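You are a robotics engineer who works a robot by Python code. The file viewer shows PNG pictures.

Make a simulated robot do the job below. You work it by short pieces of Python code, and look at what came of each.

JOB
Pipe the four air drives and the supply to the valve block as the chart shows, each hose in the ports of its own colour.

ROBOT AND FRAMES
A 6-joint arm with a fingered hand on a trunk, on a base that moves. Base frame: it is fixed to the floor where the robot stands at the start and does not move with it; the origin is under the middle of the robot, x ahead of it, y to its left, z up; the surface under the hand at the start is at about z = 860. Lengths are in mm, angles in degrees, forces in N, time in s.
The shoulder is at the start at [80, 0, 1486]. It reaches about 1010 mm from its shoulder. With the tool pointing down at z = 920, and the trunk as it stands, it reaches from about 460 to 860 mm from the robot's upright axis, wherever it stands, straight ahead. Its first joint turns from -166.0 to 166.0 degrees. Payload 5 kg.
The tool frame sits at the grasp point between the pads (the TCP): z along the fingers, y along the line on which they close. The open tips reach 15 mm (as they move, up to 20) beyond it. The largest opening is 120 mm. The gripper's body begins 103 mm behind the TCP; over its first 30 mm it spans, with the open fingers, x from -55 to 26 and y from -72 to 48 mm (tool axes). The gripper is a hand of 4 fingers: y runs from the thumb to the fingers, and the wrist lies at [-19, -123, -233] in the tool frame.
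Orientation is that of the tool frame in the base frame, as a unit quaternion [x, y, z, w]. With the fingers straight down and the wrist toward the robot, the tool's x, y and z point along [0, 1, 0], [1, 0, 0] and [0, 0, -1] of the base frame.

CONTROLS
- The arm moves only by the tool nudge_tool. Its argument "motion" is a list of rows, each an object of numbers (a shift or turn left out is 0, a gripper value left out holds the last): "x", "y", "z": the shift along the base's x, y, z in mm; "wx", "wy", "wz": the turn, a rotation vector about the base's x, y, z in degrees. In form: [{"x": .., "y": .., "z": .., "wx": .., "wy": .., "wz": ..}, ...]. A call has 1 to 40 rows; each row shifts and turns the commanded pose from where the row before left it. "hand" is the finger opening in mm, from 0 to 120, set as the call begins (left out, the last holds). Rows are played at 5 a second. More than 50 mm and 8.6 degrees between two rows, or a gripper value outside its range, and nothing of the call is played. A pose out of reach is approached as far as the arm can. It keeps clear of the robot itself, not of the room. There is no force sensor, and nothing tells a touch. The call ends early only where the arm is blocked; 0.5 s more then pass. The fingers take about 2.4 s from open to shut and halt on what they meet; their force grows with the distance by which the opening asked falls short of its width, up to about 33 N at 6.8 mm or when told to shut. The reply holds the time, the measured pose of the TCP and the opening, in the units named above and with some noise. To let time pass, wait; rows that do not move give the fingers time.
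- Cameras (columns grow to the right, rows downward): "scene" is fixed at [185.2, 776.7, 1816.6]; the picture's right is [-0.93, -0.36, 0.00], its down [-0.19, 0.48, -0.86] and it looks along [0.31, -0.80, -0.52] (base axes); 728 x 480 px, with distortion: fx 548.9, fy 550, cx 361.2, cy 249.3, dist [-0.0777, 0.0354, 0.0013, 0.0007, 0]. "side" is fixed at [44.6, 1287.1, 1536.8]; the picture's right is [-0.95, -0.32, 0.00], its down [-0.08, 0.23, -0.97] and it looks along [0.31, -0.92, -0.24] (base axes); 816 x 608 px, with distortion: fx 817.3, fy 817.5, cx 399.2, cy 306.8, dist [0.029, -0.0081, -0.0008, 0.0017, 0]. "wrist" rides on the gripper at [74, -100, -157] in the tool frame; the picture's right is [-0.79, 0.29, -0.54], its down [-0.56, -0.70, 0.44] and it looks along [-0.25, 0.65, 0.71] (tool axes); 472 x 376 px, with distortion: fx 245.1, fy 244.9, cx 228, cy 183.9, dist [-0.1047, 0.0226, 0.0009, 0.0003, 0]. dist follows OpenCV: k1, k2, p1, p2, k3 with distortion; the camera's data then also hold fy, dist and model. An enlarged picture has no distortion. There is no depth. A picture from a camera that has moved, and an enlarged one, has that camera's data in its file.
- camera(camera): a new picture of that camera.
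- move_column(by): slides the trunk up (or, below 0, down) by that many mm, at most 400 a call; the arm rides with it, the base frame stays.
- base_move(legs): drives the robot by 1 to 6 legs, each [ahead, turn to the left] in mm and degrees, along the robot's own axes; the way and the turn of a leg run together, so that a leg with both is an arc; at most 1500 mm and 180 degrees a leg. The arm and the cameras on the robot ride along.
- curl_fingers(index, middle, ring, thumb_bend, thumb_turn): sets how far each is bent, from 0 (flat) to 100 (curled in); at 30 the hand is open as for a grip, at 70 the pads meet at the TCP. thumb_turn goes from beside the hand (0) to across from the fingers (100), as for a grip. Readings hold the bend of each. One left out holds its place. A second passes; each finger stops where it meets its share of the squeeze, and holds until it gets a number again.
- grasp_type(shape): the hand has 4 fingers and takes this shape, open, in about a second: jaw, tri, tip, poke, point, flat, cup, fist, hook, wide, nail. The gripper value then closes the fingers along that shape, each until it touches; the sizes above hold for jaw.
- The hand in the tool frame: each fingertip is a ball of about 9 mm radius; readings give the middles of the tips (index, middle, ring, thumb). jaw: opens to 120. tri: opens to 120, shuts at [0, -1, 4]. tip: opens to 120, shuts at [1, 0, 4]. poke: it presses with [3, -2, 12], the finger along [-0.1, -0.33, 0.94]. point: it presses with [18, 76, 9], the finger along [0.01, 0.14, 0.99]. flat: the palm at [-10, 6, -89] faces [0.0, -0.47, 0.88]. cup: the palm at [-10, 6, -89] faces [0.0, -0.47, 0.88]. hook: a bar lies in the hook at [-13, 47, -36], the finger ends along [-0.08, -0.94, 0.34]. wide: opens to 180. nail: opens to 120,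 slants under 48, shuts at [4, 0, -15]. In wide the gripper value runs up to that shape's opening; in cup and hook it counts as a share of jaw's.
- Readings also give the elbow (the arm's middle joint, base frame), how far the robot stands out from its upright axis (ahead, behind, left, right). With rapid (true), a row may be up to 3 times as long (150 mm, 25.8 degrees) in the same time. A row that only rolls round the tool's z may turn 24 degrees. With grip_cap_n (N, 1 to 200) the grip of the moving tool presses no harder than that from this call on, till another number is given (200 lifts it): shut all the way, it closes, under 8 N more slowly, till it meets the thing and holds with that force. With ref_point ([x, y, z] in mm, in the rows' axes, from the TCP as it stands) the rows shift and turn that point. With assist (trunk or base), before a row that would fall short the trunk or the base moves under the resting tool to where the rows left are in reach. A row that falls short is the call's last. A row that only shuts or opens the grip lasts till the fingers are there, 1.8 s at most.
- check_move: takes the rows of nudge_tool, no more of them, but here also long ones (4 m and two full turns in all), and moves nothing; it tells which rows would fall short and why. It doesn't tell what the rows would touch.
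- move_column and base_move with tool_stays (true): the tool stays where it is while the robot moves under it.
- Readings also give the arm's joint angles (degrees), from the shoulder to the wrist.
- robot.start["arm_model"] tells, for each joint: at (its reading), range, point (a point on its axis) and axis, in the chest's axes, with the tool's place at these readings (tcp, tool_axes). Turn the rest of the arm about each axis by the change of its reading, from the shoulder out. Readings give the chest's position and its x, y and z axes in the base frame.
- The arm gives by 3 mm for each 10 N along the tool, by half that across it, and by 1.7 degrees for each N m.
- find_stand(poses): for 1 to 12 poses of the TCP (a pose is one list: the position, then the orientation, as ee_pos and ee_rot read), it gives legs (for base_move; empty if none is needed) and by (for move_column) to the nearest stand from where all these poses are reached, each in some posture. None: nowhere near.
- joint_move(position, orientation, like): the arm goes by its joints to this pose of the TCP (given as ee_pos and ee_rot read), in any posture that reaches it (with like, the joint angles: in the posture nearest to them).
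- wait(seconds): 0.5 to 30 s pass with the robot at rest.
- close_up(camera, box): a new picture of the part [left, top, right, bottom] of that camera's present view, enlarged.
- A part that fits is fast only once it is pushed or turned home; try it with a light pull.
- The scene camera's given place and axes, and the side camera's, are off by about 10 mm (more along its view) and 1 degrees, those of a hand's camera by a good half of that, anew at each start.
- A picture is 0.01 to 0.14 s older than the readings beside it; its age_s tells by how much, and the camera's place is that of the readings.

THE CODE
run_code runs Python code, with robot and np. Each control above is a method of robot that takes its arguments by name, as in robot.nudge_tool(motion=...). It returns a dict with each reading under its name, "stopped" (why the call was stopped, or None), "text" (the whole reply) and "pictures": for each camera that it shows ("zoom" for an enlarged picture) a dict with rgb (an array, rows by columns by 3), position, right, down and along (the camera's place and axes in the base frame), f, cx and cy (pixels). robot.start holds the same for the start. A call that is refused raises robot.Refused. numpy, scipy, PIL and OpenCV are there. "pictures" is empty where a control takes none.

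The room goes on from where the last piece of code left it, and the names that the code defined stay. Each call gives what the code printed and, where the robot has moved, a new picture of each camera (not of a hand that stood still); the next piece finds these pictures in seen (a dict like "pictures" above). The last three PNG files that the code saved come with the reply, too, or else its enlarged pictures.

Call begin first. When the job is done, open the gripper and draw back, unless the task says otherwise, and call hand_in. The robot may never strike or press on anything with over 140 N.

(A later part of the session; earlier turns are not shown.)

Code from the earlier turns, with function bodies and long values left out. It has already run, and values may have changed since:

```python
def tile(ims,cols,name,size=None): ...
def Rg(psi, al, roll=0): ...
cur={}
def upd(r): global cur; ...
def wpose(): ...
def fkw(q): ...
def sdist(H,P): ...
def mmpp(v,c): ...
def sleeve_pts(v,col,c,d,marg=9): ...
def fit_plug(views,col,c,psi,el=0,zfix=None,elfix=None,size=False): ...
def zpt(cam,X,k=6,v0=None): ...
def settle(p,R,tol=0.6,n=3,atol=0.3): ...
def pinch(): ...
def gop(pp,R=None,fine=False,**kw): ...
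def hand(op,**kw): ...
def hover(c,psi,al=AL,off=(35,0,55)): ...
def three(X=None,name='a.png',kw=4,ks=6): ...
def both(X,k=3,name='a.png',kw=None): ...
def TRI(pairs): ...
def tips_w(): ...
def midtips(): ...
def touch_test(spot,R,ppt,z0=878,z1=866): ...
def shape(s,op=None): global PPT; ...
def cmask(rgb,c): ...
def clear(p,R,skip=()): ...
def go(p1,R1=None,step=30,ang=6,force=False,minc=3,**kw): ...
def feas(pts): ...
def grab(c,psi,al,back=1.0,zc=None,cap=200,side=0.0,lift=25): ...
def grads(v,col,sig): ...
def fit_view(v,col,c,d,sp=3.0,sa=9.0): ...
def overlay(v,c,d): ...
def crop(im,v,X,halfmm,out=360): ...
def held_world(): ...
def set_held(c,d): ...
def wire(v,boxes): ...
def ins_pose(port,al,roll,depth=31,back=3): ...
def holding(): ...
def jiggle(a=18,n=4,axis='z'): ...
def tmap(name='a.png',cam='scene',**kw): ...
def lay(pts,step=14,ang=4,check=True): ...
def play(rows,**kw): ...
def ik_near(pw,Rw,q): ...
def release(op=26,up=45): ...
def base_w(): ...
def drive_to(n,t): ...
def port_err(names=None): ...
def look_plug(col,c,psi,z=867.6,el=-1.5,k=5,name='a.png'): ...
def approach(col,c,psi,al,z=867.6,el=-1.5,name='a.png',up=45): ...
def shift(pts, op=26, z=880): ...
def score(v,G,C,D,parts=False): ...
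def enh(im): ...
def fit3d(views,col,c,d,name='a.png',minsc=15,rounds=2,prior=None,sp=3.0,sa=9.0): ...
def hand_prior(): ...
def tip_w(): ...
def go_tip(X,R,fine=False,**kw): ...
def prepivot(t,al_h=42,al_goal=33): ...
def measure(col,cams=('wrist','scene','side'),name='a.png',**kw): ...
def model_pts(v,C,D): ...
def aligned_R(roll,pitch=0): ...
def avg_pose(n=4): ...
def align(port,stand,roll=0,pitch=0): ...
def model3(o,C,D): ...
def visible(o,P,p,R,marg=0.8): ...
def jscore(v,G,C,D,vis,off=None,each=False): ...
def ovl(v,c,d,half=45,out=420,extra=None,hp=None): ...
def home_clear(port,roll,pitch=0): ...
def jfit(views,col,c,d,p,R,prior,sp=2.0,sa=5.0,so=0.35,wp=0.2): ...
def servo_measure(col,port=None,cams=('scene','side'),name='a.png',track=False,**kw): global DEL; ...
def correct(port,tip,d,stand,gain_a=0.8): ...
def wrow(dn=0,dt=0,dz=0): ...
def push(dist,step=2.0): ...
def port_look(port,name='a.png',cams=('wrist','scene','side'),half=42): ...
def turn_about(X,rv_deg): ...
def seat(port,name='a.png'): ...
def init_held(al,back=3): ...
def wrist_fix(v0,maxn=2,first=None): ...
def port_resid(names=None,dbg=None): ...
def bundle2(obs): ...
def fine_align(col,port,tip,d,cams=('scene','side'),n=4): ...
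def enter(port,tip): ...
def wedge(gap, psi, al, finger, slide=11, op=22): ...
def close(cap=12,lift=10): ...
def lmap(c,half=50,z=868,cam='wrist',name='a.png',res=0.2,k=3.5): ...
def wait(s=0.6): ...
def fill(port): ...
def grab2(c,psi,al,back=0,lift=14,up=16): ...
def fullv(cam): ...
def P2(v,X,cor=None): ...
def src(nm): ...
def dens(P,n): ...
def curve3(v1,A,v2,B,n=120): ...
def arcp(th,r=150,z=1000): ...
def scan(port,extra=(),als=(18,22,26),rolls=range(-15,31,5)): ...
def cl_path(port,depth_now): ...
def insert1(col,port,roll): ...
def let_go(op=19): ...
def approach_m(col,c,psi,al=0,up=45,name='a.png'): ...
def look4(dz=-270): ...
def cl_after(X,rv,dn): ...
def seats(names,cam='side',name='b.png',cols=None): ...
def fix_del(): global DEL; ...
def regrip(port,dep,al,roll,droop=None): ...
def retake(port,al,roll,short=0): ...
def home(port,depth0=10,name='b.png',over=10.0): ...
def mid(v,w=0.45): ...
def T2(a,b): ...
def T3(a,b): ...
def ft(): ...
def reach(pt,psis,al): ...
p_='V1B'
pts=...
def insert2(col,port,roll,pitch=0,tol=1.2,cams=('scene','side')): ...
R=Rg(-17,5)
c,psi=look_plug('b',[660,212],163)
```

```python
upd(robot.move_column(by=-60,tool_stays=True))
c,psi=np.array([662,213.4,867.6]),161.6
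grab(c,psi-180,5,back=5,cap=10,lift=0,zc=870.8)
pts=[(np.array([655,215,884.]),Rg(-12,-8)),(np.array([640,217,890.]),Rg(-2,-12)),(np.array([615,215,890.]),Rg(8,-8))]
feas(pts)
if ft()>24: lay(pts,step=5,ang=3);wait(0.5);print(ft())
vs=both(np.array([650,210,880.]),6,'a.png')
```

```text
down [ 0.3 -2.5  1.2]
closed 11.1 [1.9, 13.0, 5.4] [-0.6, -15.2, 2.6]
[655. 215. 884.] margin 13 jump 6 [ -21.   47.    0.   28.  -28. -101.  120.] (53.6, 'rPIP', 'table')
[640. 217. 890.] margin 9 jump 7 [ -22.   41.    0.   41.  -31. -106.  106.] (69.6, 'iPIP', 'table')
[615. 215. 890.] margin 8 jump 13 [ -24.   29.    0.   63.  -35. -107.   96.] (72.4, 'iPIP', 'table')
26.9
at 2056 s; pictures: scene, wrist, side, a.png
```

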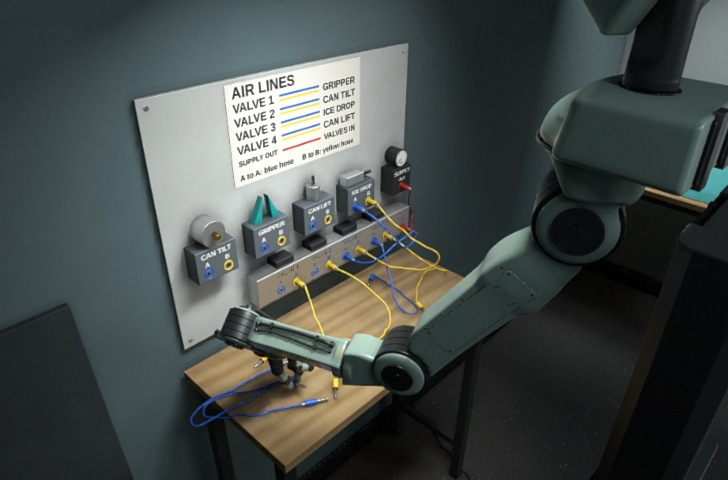

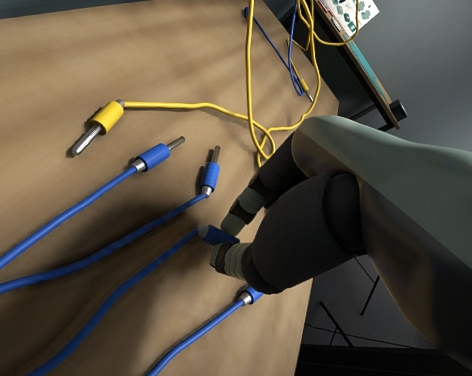

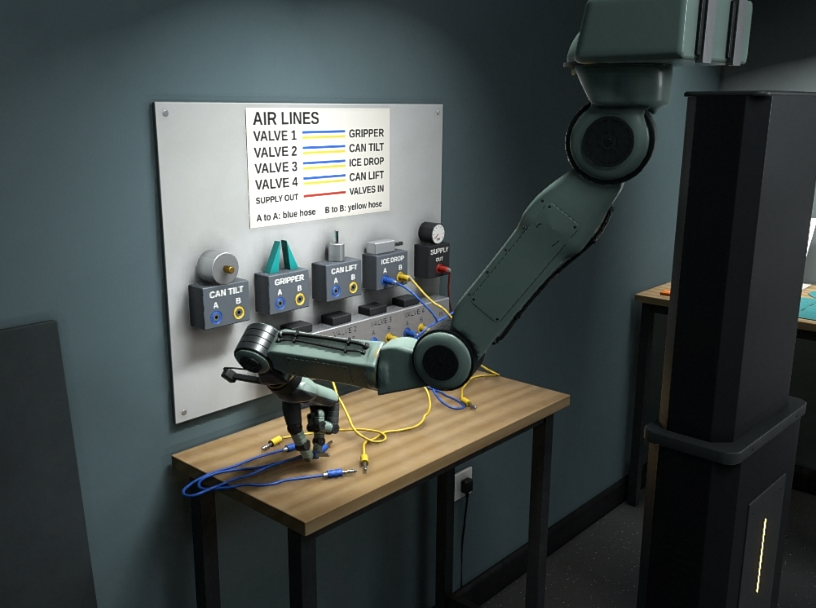

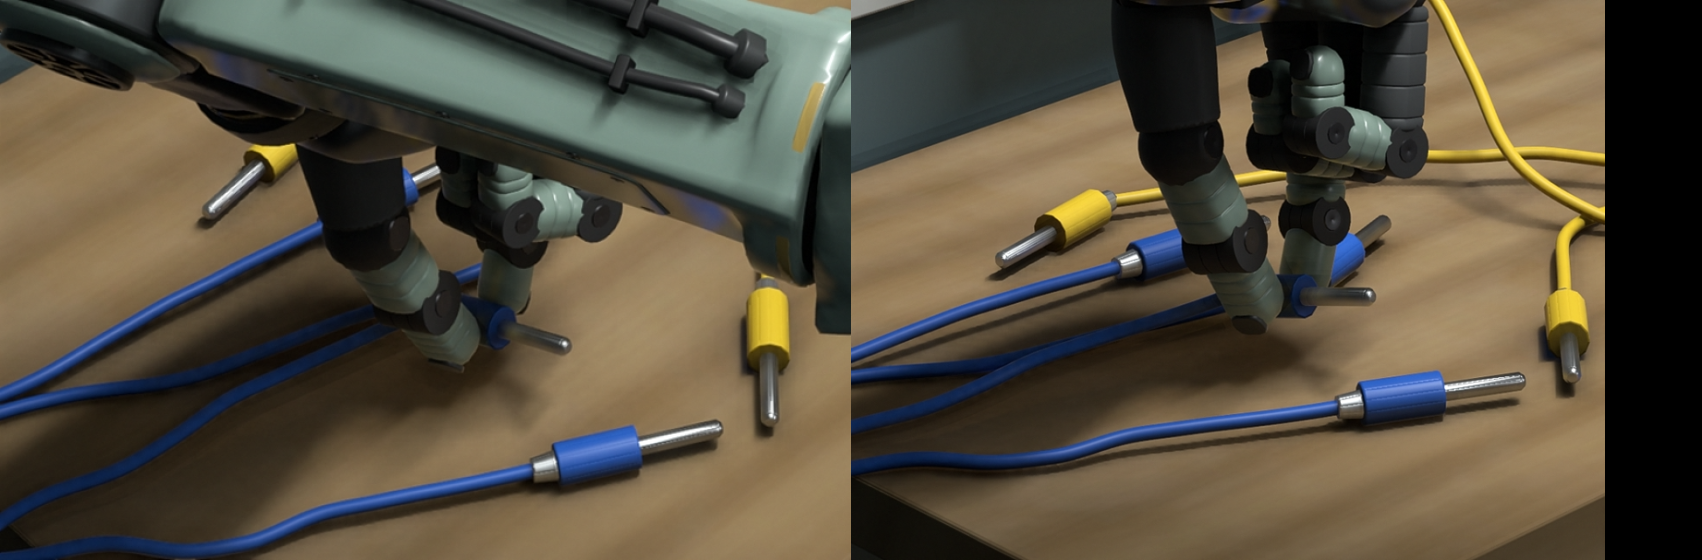

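```python
lay([(np.array([609,200,882.]),Rg(-4,5))],step=5,ang=3);print(ft());gop([609,200,872.5],step=4);hand(24,grip_cap_n=200);wait(0.3);play([dict(z=10)]*4+[{}])
lay([(np.array([560,130,945.]),Rg(45,5))],step=14,ang=6);shape('nail',26)
im=lmap((630,210),90,res=0.22,k=2.0,name='b.png')
for ps,al in [(176,18),(170,20)]:
    feas([(np.array([600,180,935.]),Rg(120,8)),(np.array([630,198,903.]),Rg(ps,al)),(np.array([614,198,870.]),Rg(ps,al))])
```

```text
26.9
opening 23.3 [1.2, 21.1, 5.6] [0.1, -21.7, 2.2]
opening 25.6 [4.3, 22.3, -14.3] [1.9, -23.0, -15.6]
[600. 180. 935.] margin 17 jump 7 [  4.   8.   0.  97.  27. -79. -32.] (87.4, 'rPIP', 'table')
[630. 198. 903.] margin 20 jump 11 [  3.  42.   0.  35.  37. -94. -87.] (47.5, 'rPIP', 'table')
[614. 198. 870.] margin 22 jump 2 [  3.  41.   0.  31.  37. -91. -90.] (14.5, 'rPIP', 'table')
[600. 180. 935.] margin 17 jump 7 [  4.   8.   0.  97.  27. -79. -32.] (87.4, 'rPIP', 'table')
[630. 198. 903.] margin 21 jump 12 [  4.  41.   0.  38.  39. -94. -81.] (45.8, 'rPIP', 'table')
[614. 198. 870.] margin 23 jump 2 [  4.  39.   0.  34.  38. -90. -84.] (12.8, 'rPIP', 'table')
at 2069 s; pictures: scene, wrist, side, b.png
```

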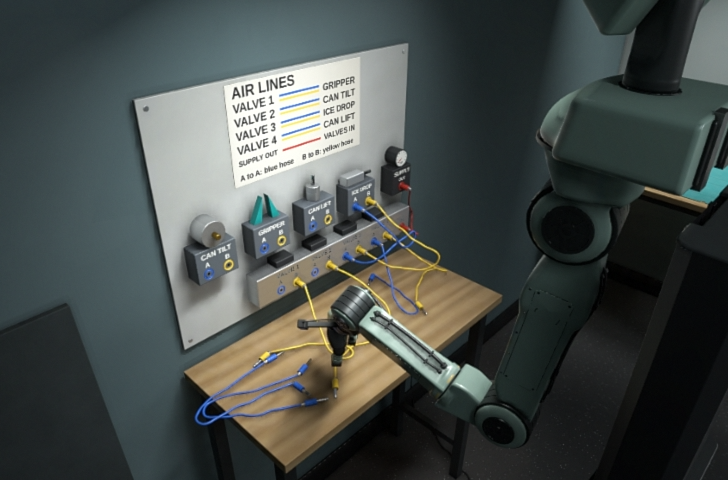

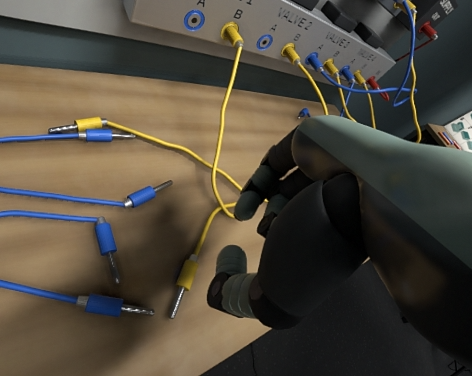

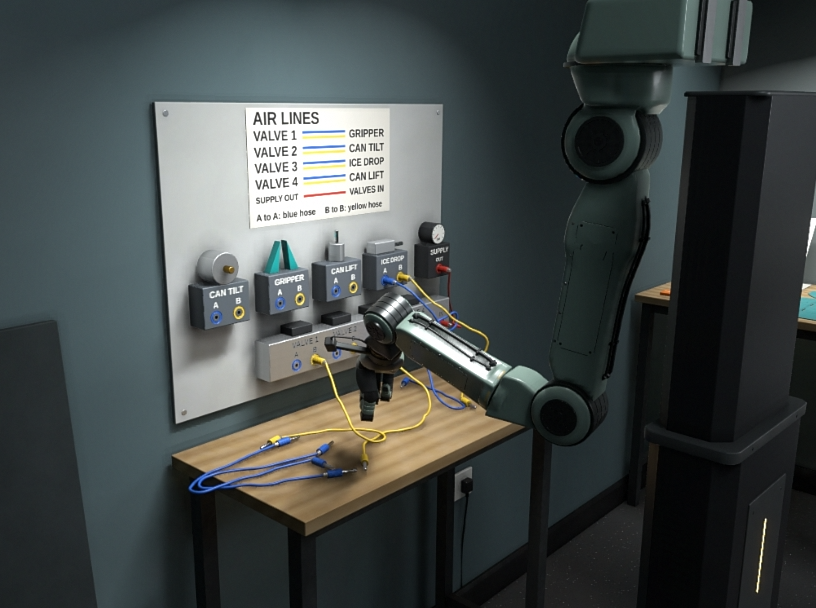

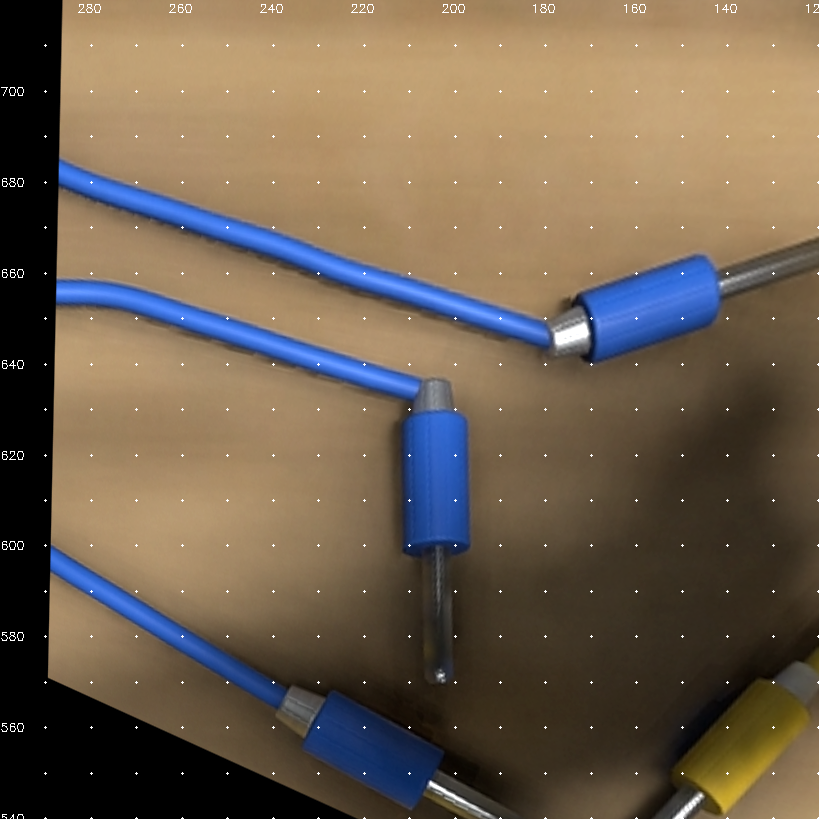

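```python
col='b';p_='V2A'
lay([(np.array([600,180,935.]),Rg(120,8)),(np.array([636,204,905.]),Rg(181,20))],step=14,ang=6)
c,psi=look_plug('b',[614,204],181)
grab(c,psi,20,back=3,lift=22);init_held(20)
vs=both(np.array([700,260,880.]),5,'b.png')
```

```text
Traceback (most recent call last):
  File "code281", line 3, in <module>
    lay([(np.array([600,180,935.]),Rg(120,8)),(np.array([636,204,905.]),Rg(181,20))],step=14,ang=6)
    ~~~^^^^^^^^^^^^^^^^^^^^^^^^^^^^^^^^^^^^^^^^^^^^^^^^^^^^^^^^^^^^^^^^^^^^^^^^^^^^^^^^^^^^^^^^^^^^
  File "code39", line 7, in lay
    if mm<0.2 or jm>25 or cl[0]<min(3,clear(p0,R0)[0]-1): raise Exception('lay infeasible %s %s %s'%(mm,jm,cl))
                                                          ^^^^^^^^^^^^^^^^^^^^^^^^^^^^^^^^^^^^^^^^^^^^^^^^^^^^^
Exception: lay infeasible -99 999 (26.8, 'wrist', 'grip')
at 2069 s; pictures: none, as the robot has not moved
```

```python
upd(robot.move_column(by=-30,tool_stays=True))
pts=[(np.array([600,180,935.]),Rg(120,8)),(np.array([630,204,903.]),Rg(180,19))]
feas(pts+[(np.array([617,204,870.]),Rg(181,20))])
lay(pts,step=14,ang=6)
c,psi=look_plug('b',[614,204],181)
grab(c,psi,20,back=3,lift=22);init_held(20)
vs=both(np.array([700,260,880.]),5,'b.png')
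```

```text
[600. 180. 935.] margin 18 jump 7 [  4.   9.   0. 101.  26. -83. -30.] (87.4, 'rPIP', 'table')
[630. 204. 903.] margin 15 jump 10 [   2.   44.    0.   37.   37. -100.  -87.] (38.3, 'wrist', 'grip')
[617. 204. 870.] margin 18 jump 6 [  2.  46.   0.  27.  36. -94. -92.] (12.8, 'rPIP', 'table')
plug [611.8 203.8 867.6 180.3  -1.5] err 0.09
down [-0.3 -0.3  0.6]
closed 7.7 [5.6, 10.6, -14.9] [2.8, -17.1, -16.6]
lifted 7.2 [6.4, 10.0, -15.0] [2.8, -17.1, -16.6]
at 2085 s; pictures: scene, wrist, side, a.png, b.png
```

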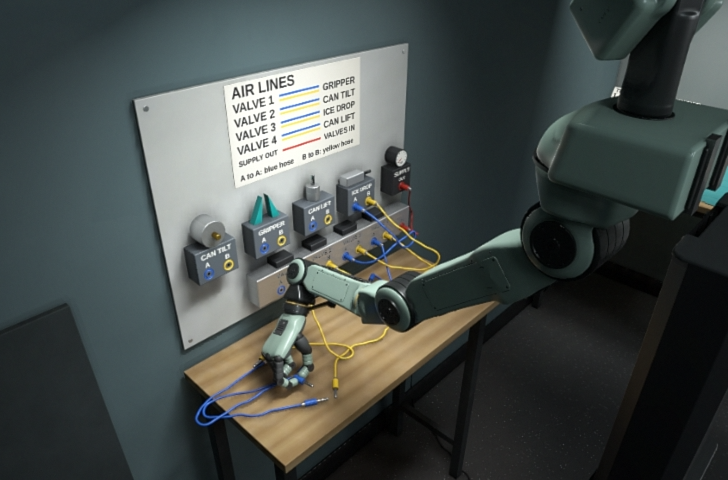

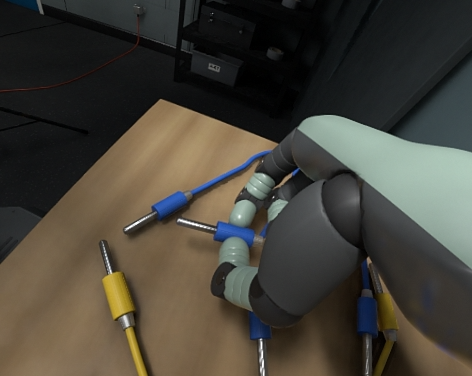

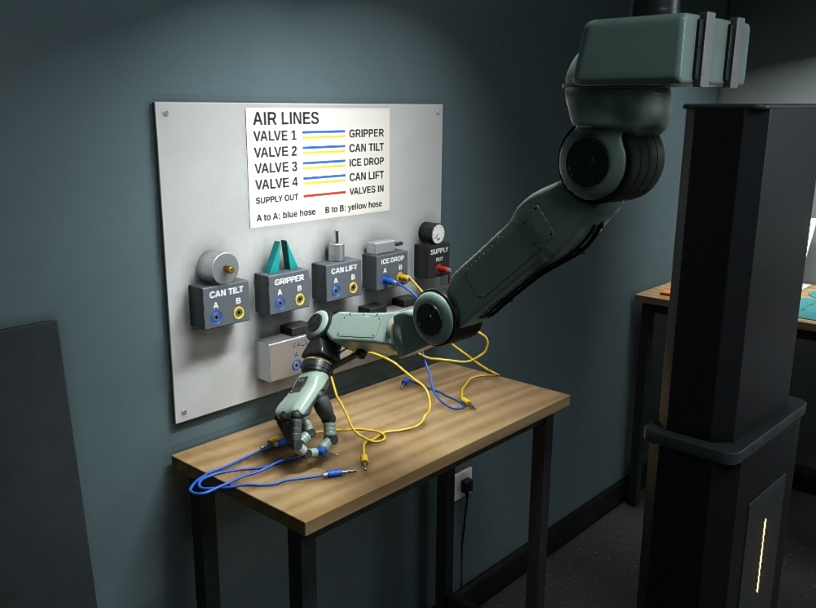

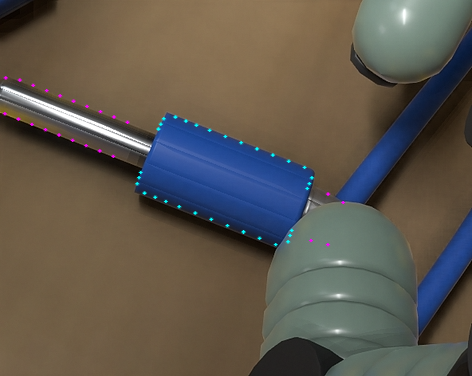

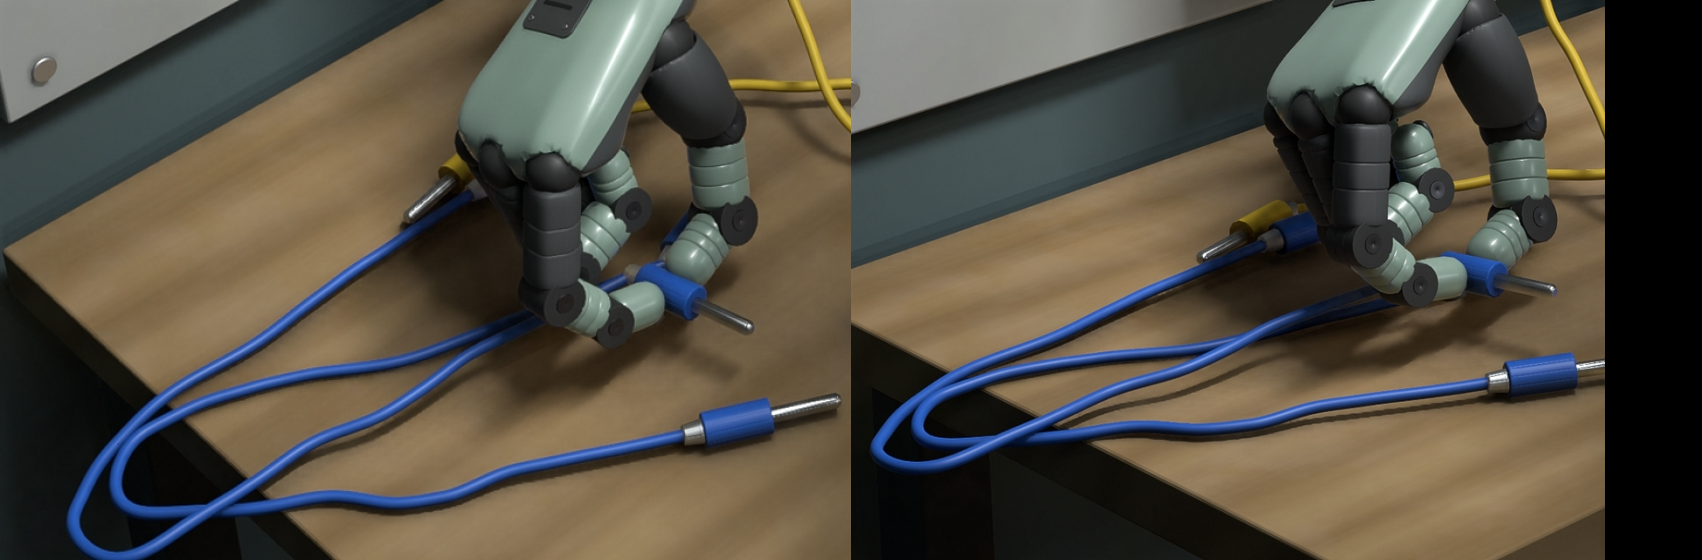

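```python
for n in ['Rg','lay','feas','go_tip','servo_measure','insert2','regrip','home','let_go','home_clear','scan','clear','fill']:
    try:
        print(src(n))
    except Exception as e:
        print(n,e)
print(wpose(), pinch(), base_w())
```

```text
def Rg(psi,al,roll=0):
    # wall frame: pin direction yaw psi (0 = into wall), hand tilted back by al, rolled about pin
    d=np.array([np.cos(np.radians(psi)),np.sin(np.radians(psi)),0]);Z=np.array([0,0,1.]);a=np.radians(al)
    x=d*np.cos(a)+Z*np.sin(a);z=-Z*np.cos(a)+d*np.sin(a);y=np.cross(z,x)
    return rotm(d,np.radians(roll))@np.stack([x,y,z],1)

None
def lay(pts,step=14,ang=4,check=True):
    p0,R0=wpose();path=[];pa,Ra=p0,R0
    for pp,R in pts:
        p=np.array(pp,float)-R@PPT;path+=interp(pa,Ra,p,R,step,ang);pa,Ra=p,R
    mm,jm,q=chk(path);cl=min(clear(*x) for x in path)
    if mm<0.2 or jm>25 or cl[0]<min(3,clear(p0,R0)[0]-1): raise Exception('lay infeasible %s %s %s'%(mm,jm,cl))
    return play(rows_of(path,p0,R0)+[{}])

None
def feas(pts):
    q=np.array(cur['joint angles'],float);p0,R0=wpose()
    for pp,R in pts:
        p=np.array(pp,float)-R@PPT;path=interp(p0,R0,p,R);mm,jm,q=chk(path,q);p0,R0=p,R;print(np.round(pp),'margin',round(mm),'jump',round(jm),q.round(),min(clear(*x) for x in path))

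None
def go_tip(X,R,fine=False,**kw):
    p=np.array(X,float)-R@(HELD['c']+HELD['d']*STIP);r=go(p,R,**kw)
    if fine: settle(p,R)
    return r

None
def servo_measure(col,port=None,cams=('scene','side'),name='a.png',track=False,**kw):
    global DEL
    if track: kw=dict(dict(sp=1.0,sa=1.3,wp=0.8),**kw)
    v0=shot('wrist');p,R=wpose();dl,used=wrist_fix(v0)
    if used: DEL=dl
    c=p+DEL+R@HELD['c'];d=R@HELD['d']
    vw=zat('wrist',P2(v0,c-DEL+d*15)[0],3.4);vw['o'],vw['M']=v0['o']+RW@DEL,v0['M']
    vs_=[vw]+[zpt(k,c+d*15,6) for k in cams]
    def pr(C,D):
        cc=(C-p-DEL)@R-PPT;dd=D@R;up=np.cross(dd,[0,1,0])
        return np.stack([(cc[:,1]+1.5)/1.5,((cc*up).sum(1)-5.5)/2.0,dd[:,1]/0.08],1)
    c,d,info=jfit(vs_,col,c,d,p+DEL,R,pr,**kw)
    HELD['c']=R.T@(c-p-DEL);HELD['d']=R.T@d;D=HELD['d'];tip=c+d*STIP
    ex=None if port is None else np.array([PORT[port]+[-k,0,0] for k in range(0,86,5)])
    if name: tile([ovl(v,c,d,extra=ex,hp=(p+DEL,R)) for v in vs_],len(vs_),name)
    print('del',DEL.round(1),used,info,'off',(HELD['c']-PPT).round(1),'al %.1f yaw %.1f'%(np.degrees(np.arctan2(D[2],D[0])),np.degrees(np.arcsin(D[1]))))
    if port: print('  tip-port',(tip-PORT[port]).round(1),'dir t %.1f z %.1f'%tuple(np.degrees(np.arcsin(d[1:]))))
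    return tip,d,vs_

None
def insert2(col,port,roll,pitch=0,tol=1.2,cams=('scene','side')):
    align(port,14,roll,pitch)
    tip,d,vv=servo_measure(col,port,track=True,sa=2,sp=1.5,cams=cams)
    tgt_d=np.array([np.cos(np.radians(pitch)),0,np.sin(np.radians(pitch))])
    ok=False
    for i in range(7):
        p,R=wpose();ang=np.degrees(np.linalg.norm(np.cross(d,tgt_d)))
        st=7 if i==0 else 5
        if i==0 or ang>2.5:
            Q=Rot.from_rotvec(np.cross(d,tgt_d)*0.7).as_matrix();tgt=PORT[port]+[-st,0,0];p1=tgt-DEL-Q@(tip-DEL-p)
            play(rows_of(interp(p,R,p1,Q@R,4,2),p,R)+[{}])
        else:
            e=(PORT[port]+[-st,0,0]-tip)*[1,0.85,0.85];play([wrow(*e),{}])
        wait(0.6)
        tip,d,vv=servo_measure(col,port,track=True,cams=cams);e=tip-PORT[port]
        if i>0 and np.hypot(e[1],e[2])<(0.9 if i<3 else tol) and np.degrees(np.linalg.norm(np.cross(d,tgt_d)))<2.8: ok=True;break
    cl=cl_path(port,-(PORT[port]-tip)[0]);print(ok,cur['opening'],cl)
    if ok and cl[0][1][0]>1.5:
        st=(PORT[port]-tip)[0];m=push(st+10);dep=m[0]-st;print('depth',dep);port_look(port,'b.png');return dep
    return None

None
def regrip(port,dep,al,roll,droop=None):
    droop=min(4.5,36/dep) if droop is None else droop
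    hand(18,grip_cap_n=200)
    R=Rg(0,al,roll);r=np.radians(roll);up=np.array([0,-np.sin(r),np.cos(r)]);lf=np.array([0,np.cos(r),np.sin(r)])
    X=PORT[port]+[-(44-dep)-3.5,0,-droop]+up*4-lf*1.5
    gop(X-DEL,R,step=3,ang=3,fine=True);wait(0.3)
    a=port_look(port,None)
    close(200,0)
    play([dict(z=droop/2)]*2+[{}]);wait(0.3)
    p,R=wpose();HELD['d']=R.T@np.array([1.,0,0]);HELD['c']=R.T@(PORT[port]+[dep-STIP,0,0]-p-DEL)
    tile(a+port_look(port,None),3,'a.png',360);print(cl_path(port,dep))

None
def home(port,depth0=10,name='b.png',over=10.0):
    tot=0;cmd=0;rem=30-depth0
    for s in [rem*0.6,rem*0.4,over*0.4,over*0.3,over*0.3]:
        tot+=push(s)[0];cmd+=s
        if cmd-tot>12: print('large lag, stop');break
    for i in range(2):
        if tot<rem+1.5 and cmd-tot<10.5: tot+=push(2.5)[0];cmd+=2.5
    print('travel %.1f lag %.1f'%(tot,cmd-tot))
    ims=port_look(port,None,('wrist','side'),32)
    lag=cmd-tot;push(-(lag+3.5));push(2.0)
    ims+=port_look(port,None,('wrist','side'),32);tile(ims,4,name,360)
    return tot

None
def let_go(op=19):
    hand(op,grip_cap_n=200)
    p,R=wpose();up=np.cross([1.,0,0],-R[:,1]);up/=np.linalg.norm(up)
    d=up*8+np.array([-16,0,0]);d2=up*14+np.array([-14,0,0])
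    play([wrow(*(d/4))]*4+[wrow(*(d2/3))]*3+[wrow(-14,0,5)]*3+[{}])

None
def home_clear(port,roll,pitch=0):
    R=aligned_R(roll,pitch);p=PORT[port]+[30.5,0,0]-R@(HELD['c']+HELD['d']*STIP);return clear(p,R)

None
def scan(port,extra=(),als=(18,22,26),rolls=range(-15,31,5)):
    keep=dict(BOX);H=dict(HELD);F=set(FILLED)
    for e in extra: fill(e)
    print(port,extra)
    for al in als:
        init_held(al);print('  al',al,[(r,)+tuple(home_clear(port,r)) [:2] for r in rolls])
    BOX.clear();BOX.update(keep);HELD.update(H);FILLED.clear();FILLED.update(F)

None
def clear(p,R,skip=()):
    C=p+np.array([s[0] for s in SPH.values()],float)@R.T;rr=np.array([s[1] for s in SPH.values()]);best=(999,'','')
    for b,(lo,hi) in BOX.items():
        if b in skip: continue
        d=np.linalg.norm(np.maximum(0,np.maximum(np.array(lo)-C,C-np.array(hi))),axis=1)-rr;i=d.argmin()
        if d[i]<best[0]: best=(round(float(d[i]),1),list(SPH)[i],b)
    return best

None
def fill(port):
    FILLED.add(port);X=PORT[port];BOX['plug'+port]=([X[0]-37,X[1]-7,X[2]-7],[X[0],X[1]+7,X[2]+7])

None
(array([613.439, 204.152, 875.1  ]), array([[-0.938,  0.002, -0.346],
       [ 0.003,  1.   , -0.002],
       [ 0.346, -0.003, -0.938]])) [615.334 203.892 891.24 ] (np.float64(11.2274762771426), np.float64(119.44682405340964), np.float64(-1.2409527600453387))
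at 2085 s; pictures: none, as the robot has not moved
```

```python
print(cur['opening'],cur['joint angles'])
feas([([615,204,905],Rg(175,10)),([620,200,960],Rg(140,10)),([620,190,1020],Rg(95,25)),([620,190,1100],Rg(50,45))])
tmap(c=(660,150),half=300,res=0.8)
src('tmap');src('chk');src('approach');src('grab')
```

```text
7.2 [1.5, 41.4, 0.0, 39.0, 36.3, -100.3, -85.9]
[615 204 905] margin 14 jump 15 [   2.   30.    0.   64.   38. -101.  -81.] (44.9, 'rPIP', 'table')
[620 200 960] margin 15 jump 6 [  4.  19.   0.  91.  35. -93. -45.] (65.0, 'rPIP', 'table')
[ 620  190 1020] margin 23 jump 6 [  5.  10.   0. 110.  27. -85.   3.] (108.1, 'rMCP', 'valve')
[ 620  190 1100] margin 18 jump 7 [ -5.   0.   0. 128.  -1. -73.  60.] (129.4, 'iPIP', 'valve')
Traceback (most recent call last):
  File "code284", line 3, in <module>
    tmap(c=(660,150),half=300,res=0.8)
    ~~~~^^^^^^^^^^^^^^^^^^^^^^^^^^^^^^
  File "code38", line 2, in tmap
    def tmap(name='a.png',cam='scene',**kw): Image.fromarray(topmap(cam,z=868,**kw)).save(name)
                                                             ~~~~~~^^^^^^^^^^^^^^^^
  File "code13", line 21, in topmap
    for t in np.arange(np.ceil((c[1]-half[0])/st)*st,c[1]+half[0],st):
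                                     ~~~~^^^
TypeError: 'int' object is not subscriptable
at 2085 s; pictures: 4203_zoom.png, 4204_zoom.png, 4205_zoom.png
```

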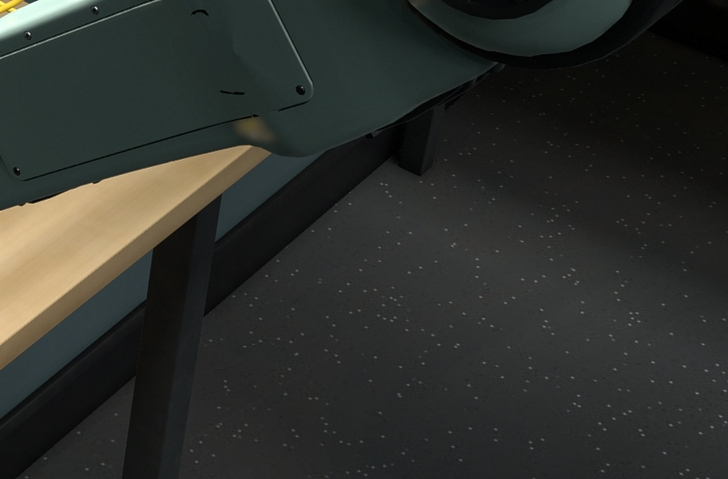

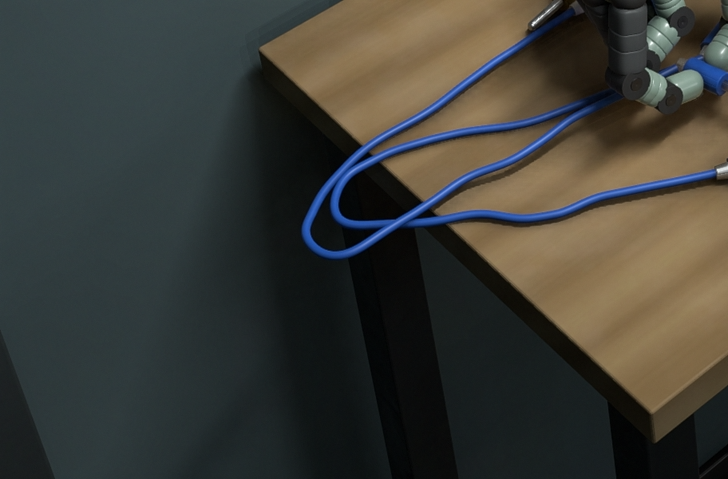

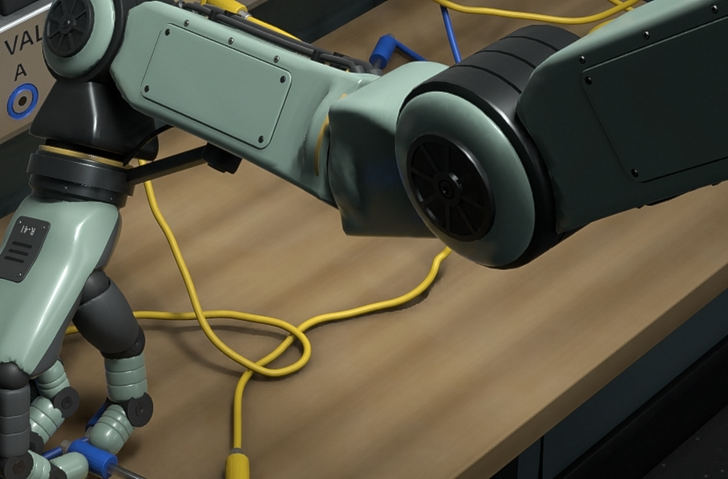

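```python
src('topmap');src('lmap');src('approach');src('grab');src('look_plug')
lay([([615,204,905],Rg(175,10)),([620,205,960],Rg(150,15)),([625,215,1020],Rg(110,30))],step=10,ang=3)
print(cur['opening'])
```

```text
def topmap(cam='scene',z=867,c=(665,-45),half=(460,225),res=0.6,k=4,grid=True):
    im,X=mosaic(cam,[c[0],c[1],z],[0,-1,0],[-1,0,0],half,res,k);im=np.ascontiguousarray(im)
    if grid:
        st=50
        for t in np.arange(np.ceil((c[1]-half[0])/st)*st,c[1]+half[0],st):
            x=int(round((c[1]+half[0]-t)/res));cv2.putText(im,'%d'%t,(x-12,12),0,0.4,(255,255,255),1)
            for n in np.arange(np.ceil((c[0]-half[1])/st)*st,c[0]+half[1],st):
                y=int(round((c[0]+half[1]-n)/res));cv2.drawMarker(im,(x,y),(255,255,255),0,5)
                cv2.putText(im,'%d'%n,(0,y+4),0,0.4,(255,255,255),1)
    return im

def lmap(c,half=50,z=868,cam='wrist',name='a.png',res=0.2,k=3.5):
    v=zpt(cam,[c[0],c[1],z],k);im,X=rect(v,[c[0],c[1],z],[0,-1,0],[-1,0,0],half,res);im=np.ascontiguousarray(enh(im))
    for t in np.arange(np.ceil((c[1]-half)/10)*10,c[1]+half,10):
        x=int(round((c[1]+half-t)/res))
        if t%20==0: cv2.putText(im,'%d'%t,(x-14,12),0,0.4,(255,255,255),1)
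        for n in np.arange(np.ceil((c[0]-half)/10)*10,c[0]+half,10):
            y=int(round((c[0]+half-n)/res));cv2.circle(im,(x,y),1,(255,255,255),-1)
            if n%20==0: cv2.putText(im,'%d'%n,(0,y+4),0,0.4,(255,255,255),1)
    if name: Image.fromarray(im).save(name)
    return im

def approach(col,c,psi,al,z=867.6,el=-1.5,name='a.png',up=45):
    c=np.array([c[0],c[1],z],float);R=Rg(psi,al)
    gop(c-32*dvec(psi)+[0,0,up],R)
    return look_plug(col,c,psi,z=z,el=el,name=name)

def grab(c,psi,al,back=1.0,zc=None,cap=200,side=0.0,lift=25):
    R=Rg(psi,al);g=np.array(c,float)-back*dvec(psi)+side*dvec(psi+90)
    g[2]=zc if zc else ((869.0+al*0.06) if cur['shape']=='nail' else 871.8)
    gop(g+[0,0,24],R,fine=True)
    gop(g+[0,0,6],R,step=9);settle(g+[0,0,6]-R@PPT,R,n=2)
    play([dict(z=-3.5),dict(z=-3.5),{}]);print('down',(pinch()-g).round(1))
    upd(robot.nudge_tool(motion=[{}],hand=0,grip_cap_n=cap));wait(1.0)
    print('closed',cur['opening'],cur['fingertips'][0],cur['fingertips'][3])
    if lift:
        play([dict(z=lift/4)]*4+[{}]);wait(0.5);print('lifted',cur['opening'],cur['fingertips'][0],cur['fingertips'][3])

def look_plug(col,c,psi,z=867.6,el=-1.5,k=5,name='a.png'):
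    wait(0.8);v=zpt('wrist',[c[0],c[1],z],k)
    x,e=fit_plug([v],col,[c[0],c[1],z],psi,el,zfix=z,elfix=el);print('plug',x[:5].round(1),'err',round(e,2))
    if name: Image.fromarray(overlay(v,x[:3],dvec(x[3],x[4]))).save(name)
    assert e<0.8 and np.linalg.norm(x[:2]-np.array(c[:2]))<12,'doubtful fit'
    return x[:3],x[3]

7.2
at 2091 s; pictures: scene, wrist, side
```

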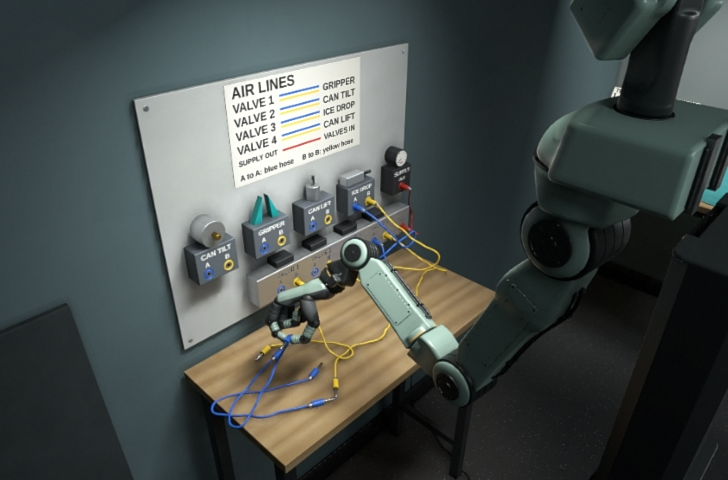

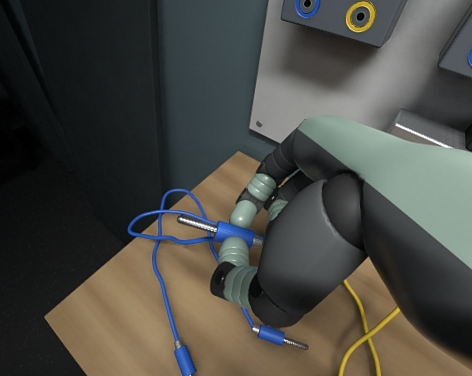

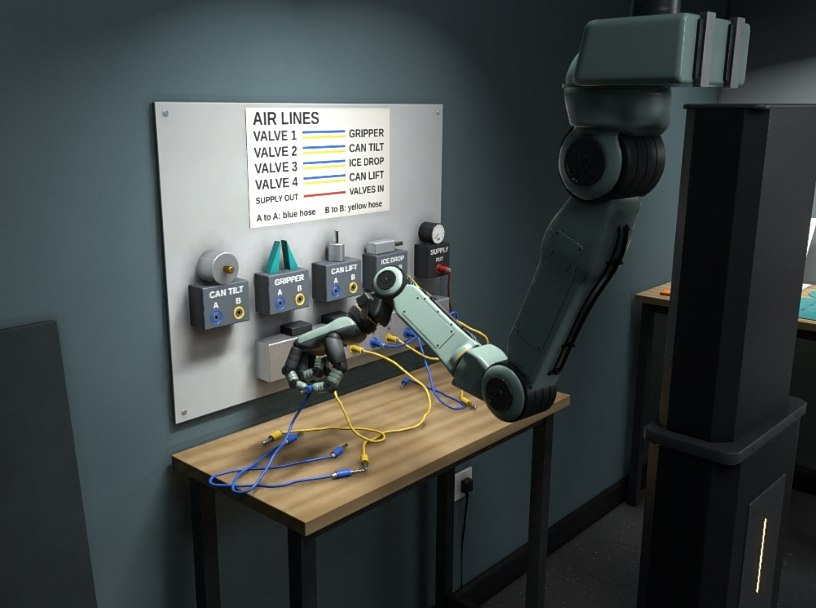

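```python
upd(robot.move_column(by=90))
print(pinch())
feas([([650,230,1200],Rg(80,45))])
lay([([650,230,1200],Rg(80,45))],step=10,ang=3)
wait(0.5)
tile([zpt('scene',[680,230,1000],2.2)['rgb'],zpt('side',[680,230,1000],2.5)['rgb']],2,'a.png',800) if False else both([680,230,980],2.5,'a.png')
```

```text
[ 624.724  215.542 1107.304]
[ 650  230 1200] margin 27 jump 7 [  3.  12.   0. 116.  31. -80.  30.] (92.9, 'iPIP', 'shaft')
at 2096 s; pictures: scene, wrist, side, a.png
```

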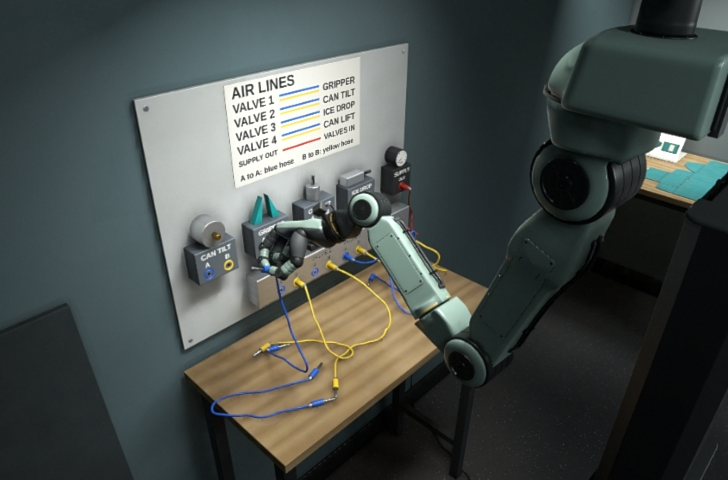

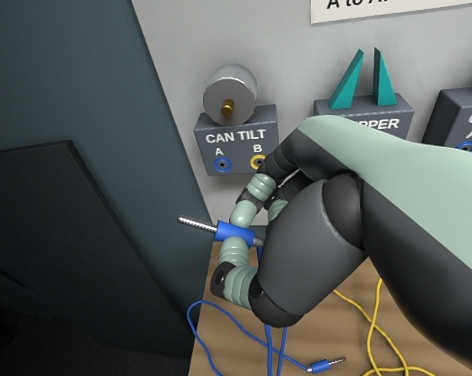

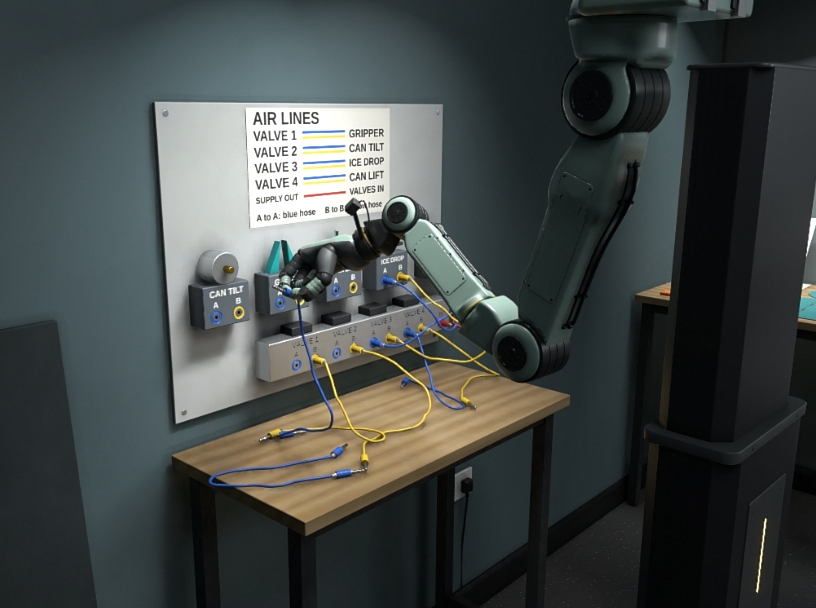

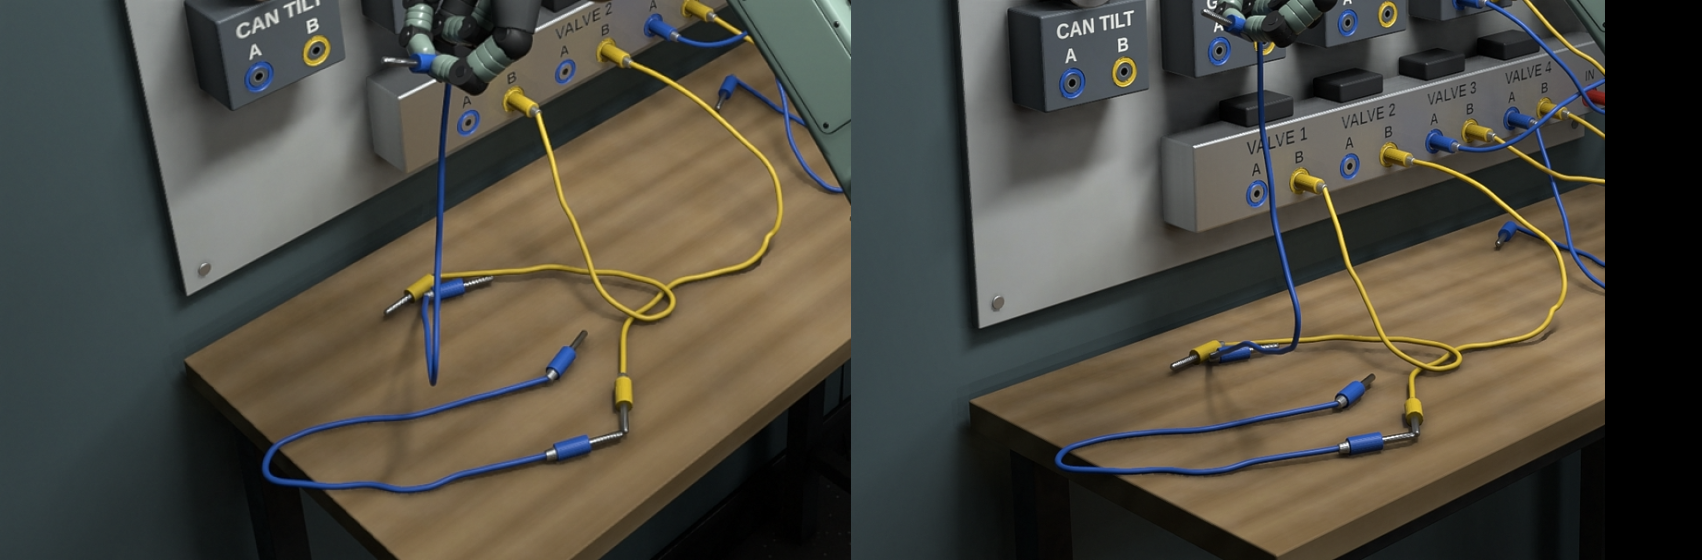

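```python
P=[([690,220,1300],Rg(70,65)),([700,210,1400],Rg(55,85)),([690,205,1480],Rg(50,90))]
feas(P)
lay(P,step=9,ang=3);wait(1.0)
print(cur['opening'])
both([680,200,1000],2.5,'a.png')
```

```text
[ 690  220 1300] margin 30 jump 4 [  5.  15.   0. 117.  37. -71.  47.] (90.1, 'iPIP', 'shaft')
[ 700  210 1400] margin 22 jump 6 [  1.  14.   0. 125.  25. -56.  71.] (110.1, 'rPIP', 'tilttop')
[ 690  205 1480] margin 15 jump 4 [ -2.  19.   0. 132.  15. -62.  83.] (126.5, 'iPIP', 'panel')
7.3
at 2108 s; pictures: scene, wrist, side, a.png
```

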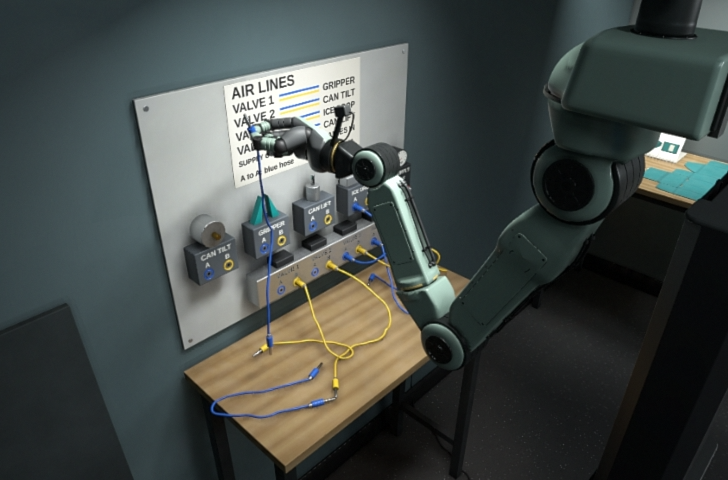

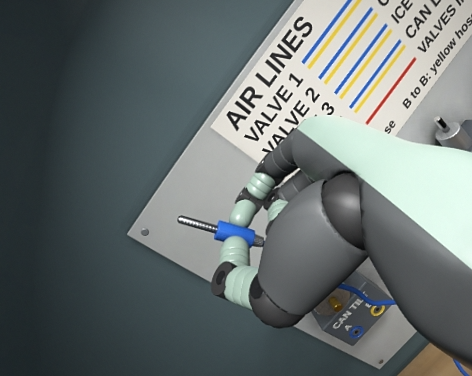

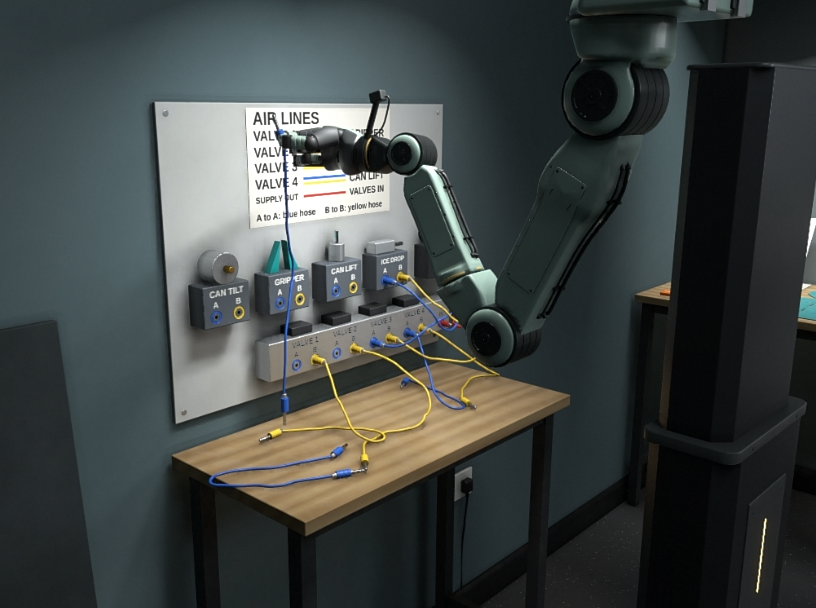

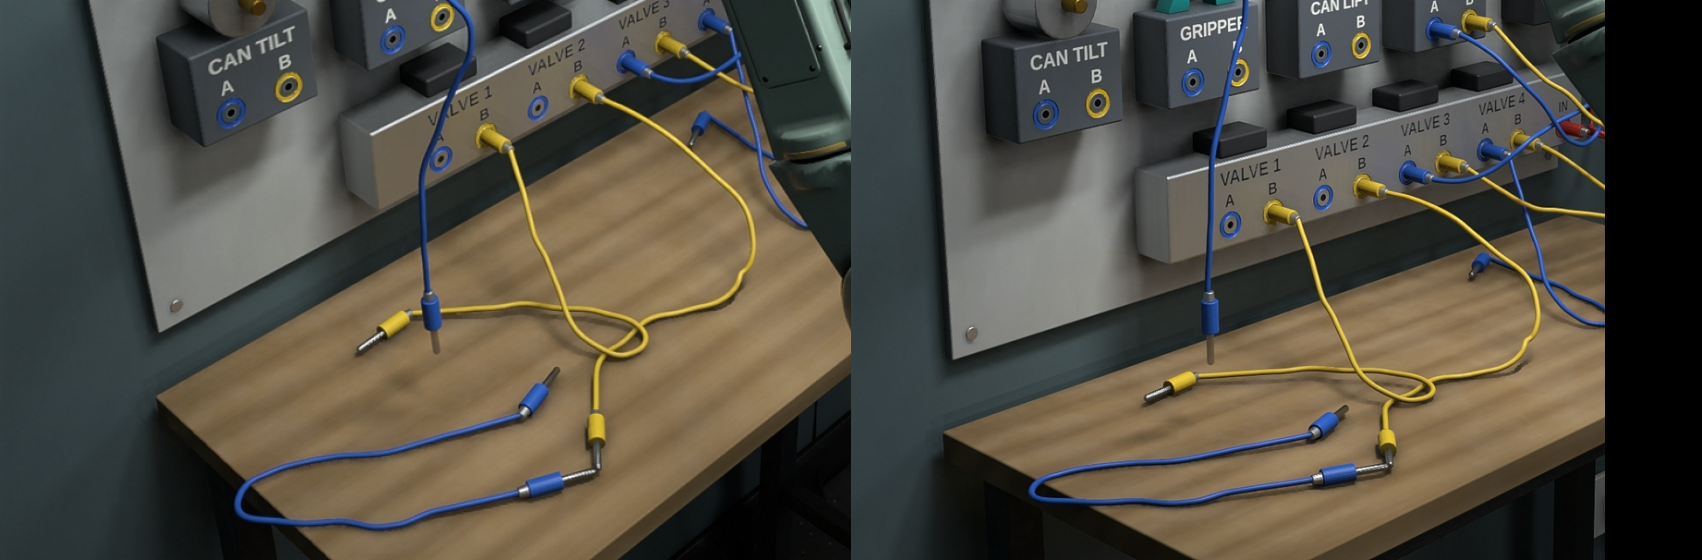

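```python
tmap(c=(660,-30),half=(400,215),res=0.6)
P=[([600,100,1480],Rg(40,90)),([530,20,1470],Rg(20,90)),([530,20,1418],Rg(20,90)),([530,-60,1380],Rg(20,85)),([540,-150,1250],Rg(10,60)),([620,-160,1130],Rg(5,40)),([690,-80,1040],Rg(5,25)),([730,-40,995],Rg(5,22))]
feas(P)
```

```text
[ 600  100 1480] margin -1 jump 4 [ 11.  10.   0. 148.  17. -69.  84.] (158.2, 'iPIP', 'panel')
[ 530   20 1470] margin -11 jump 5 [ 14.   1.   0. 158.  -2. -69.  91.] (261.4, 'iPIP', 'panel')
[ 530   20 1418] margin -9 jump 8 [ 14.  -9.   0. 153.  -2. -54.  91.] (313.6, 'rPIP', 'lifttop')
[ 530  -60 1380] margin -4 jump 9 [ 33.  -7.   0. 147.  21. -56.  74.] (306.3, 'rPIP', 'lifttop')
[ 540 -150 1250] margin 2 jump 3 [ 36.  -3.   0. 135.   6. -65.  66.] (274.6, 'iPIP', 'plugiceA')
[ 620 -160 1130] margin 16 jump 5 [ 23.   7.   0. 112. -17. -69.  73.] (163.0, 'iPIP', 'plugiceA')
[ 690  -80 1040] margin 26 jump 6 [  8.  16.   0.  90. -31. -75.  83.] (111.1, 'iPIP', 'plugV3A')
[730 -40 995] margin 36 jump 6 [  3.  22.   0.  74. -35. -72.  92.] (50.7, 'iPIP', 'plugV2B')
at 2113 s; pictures: a.png
```

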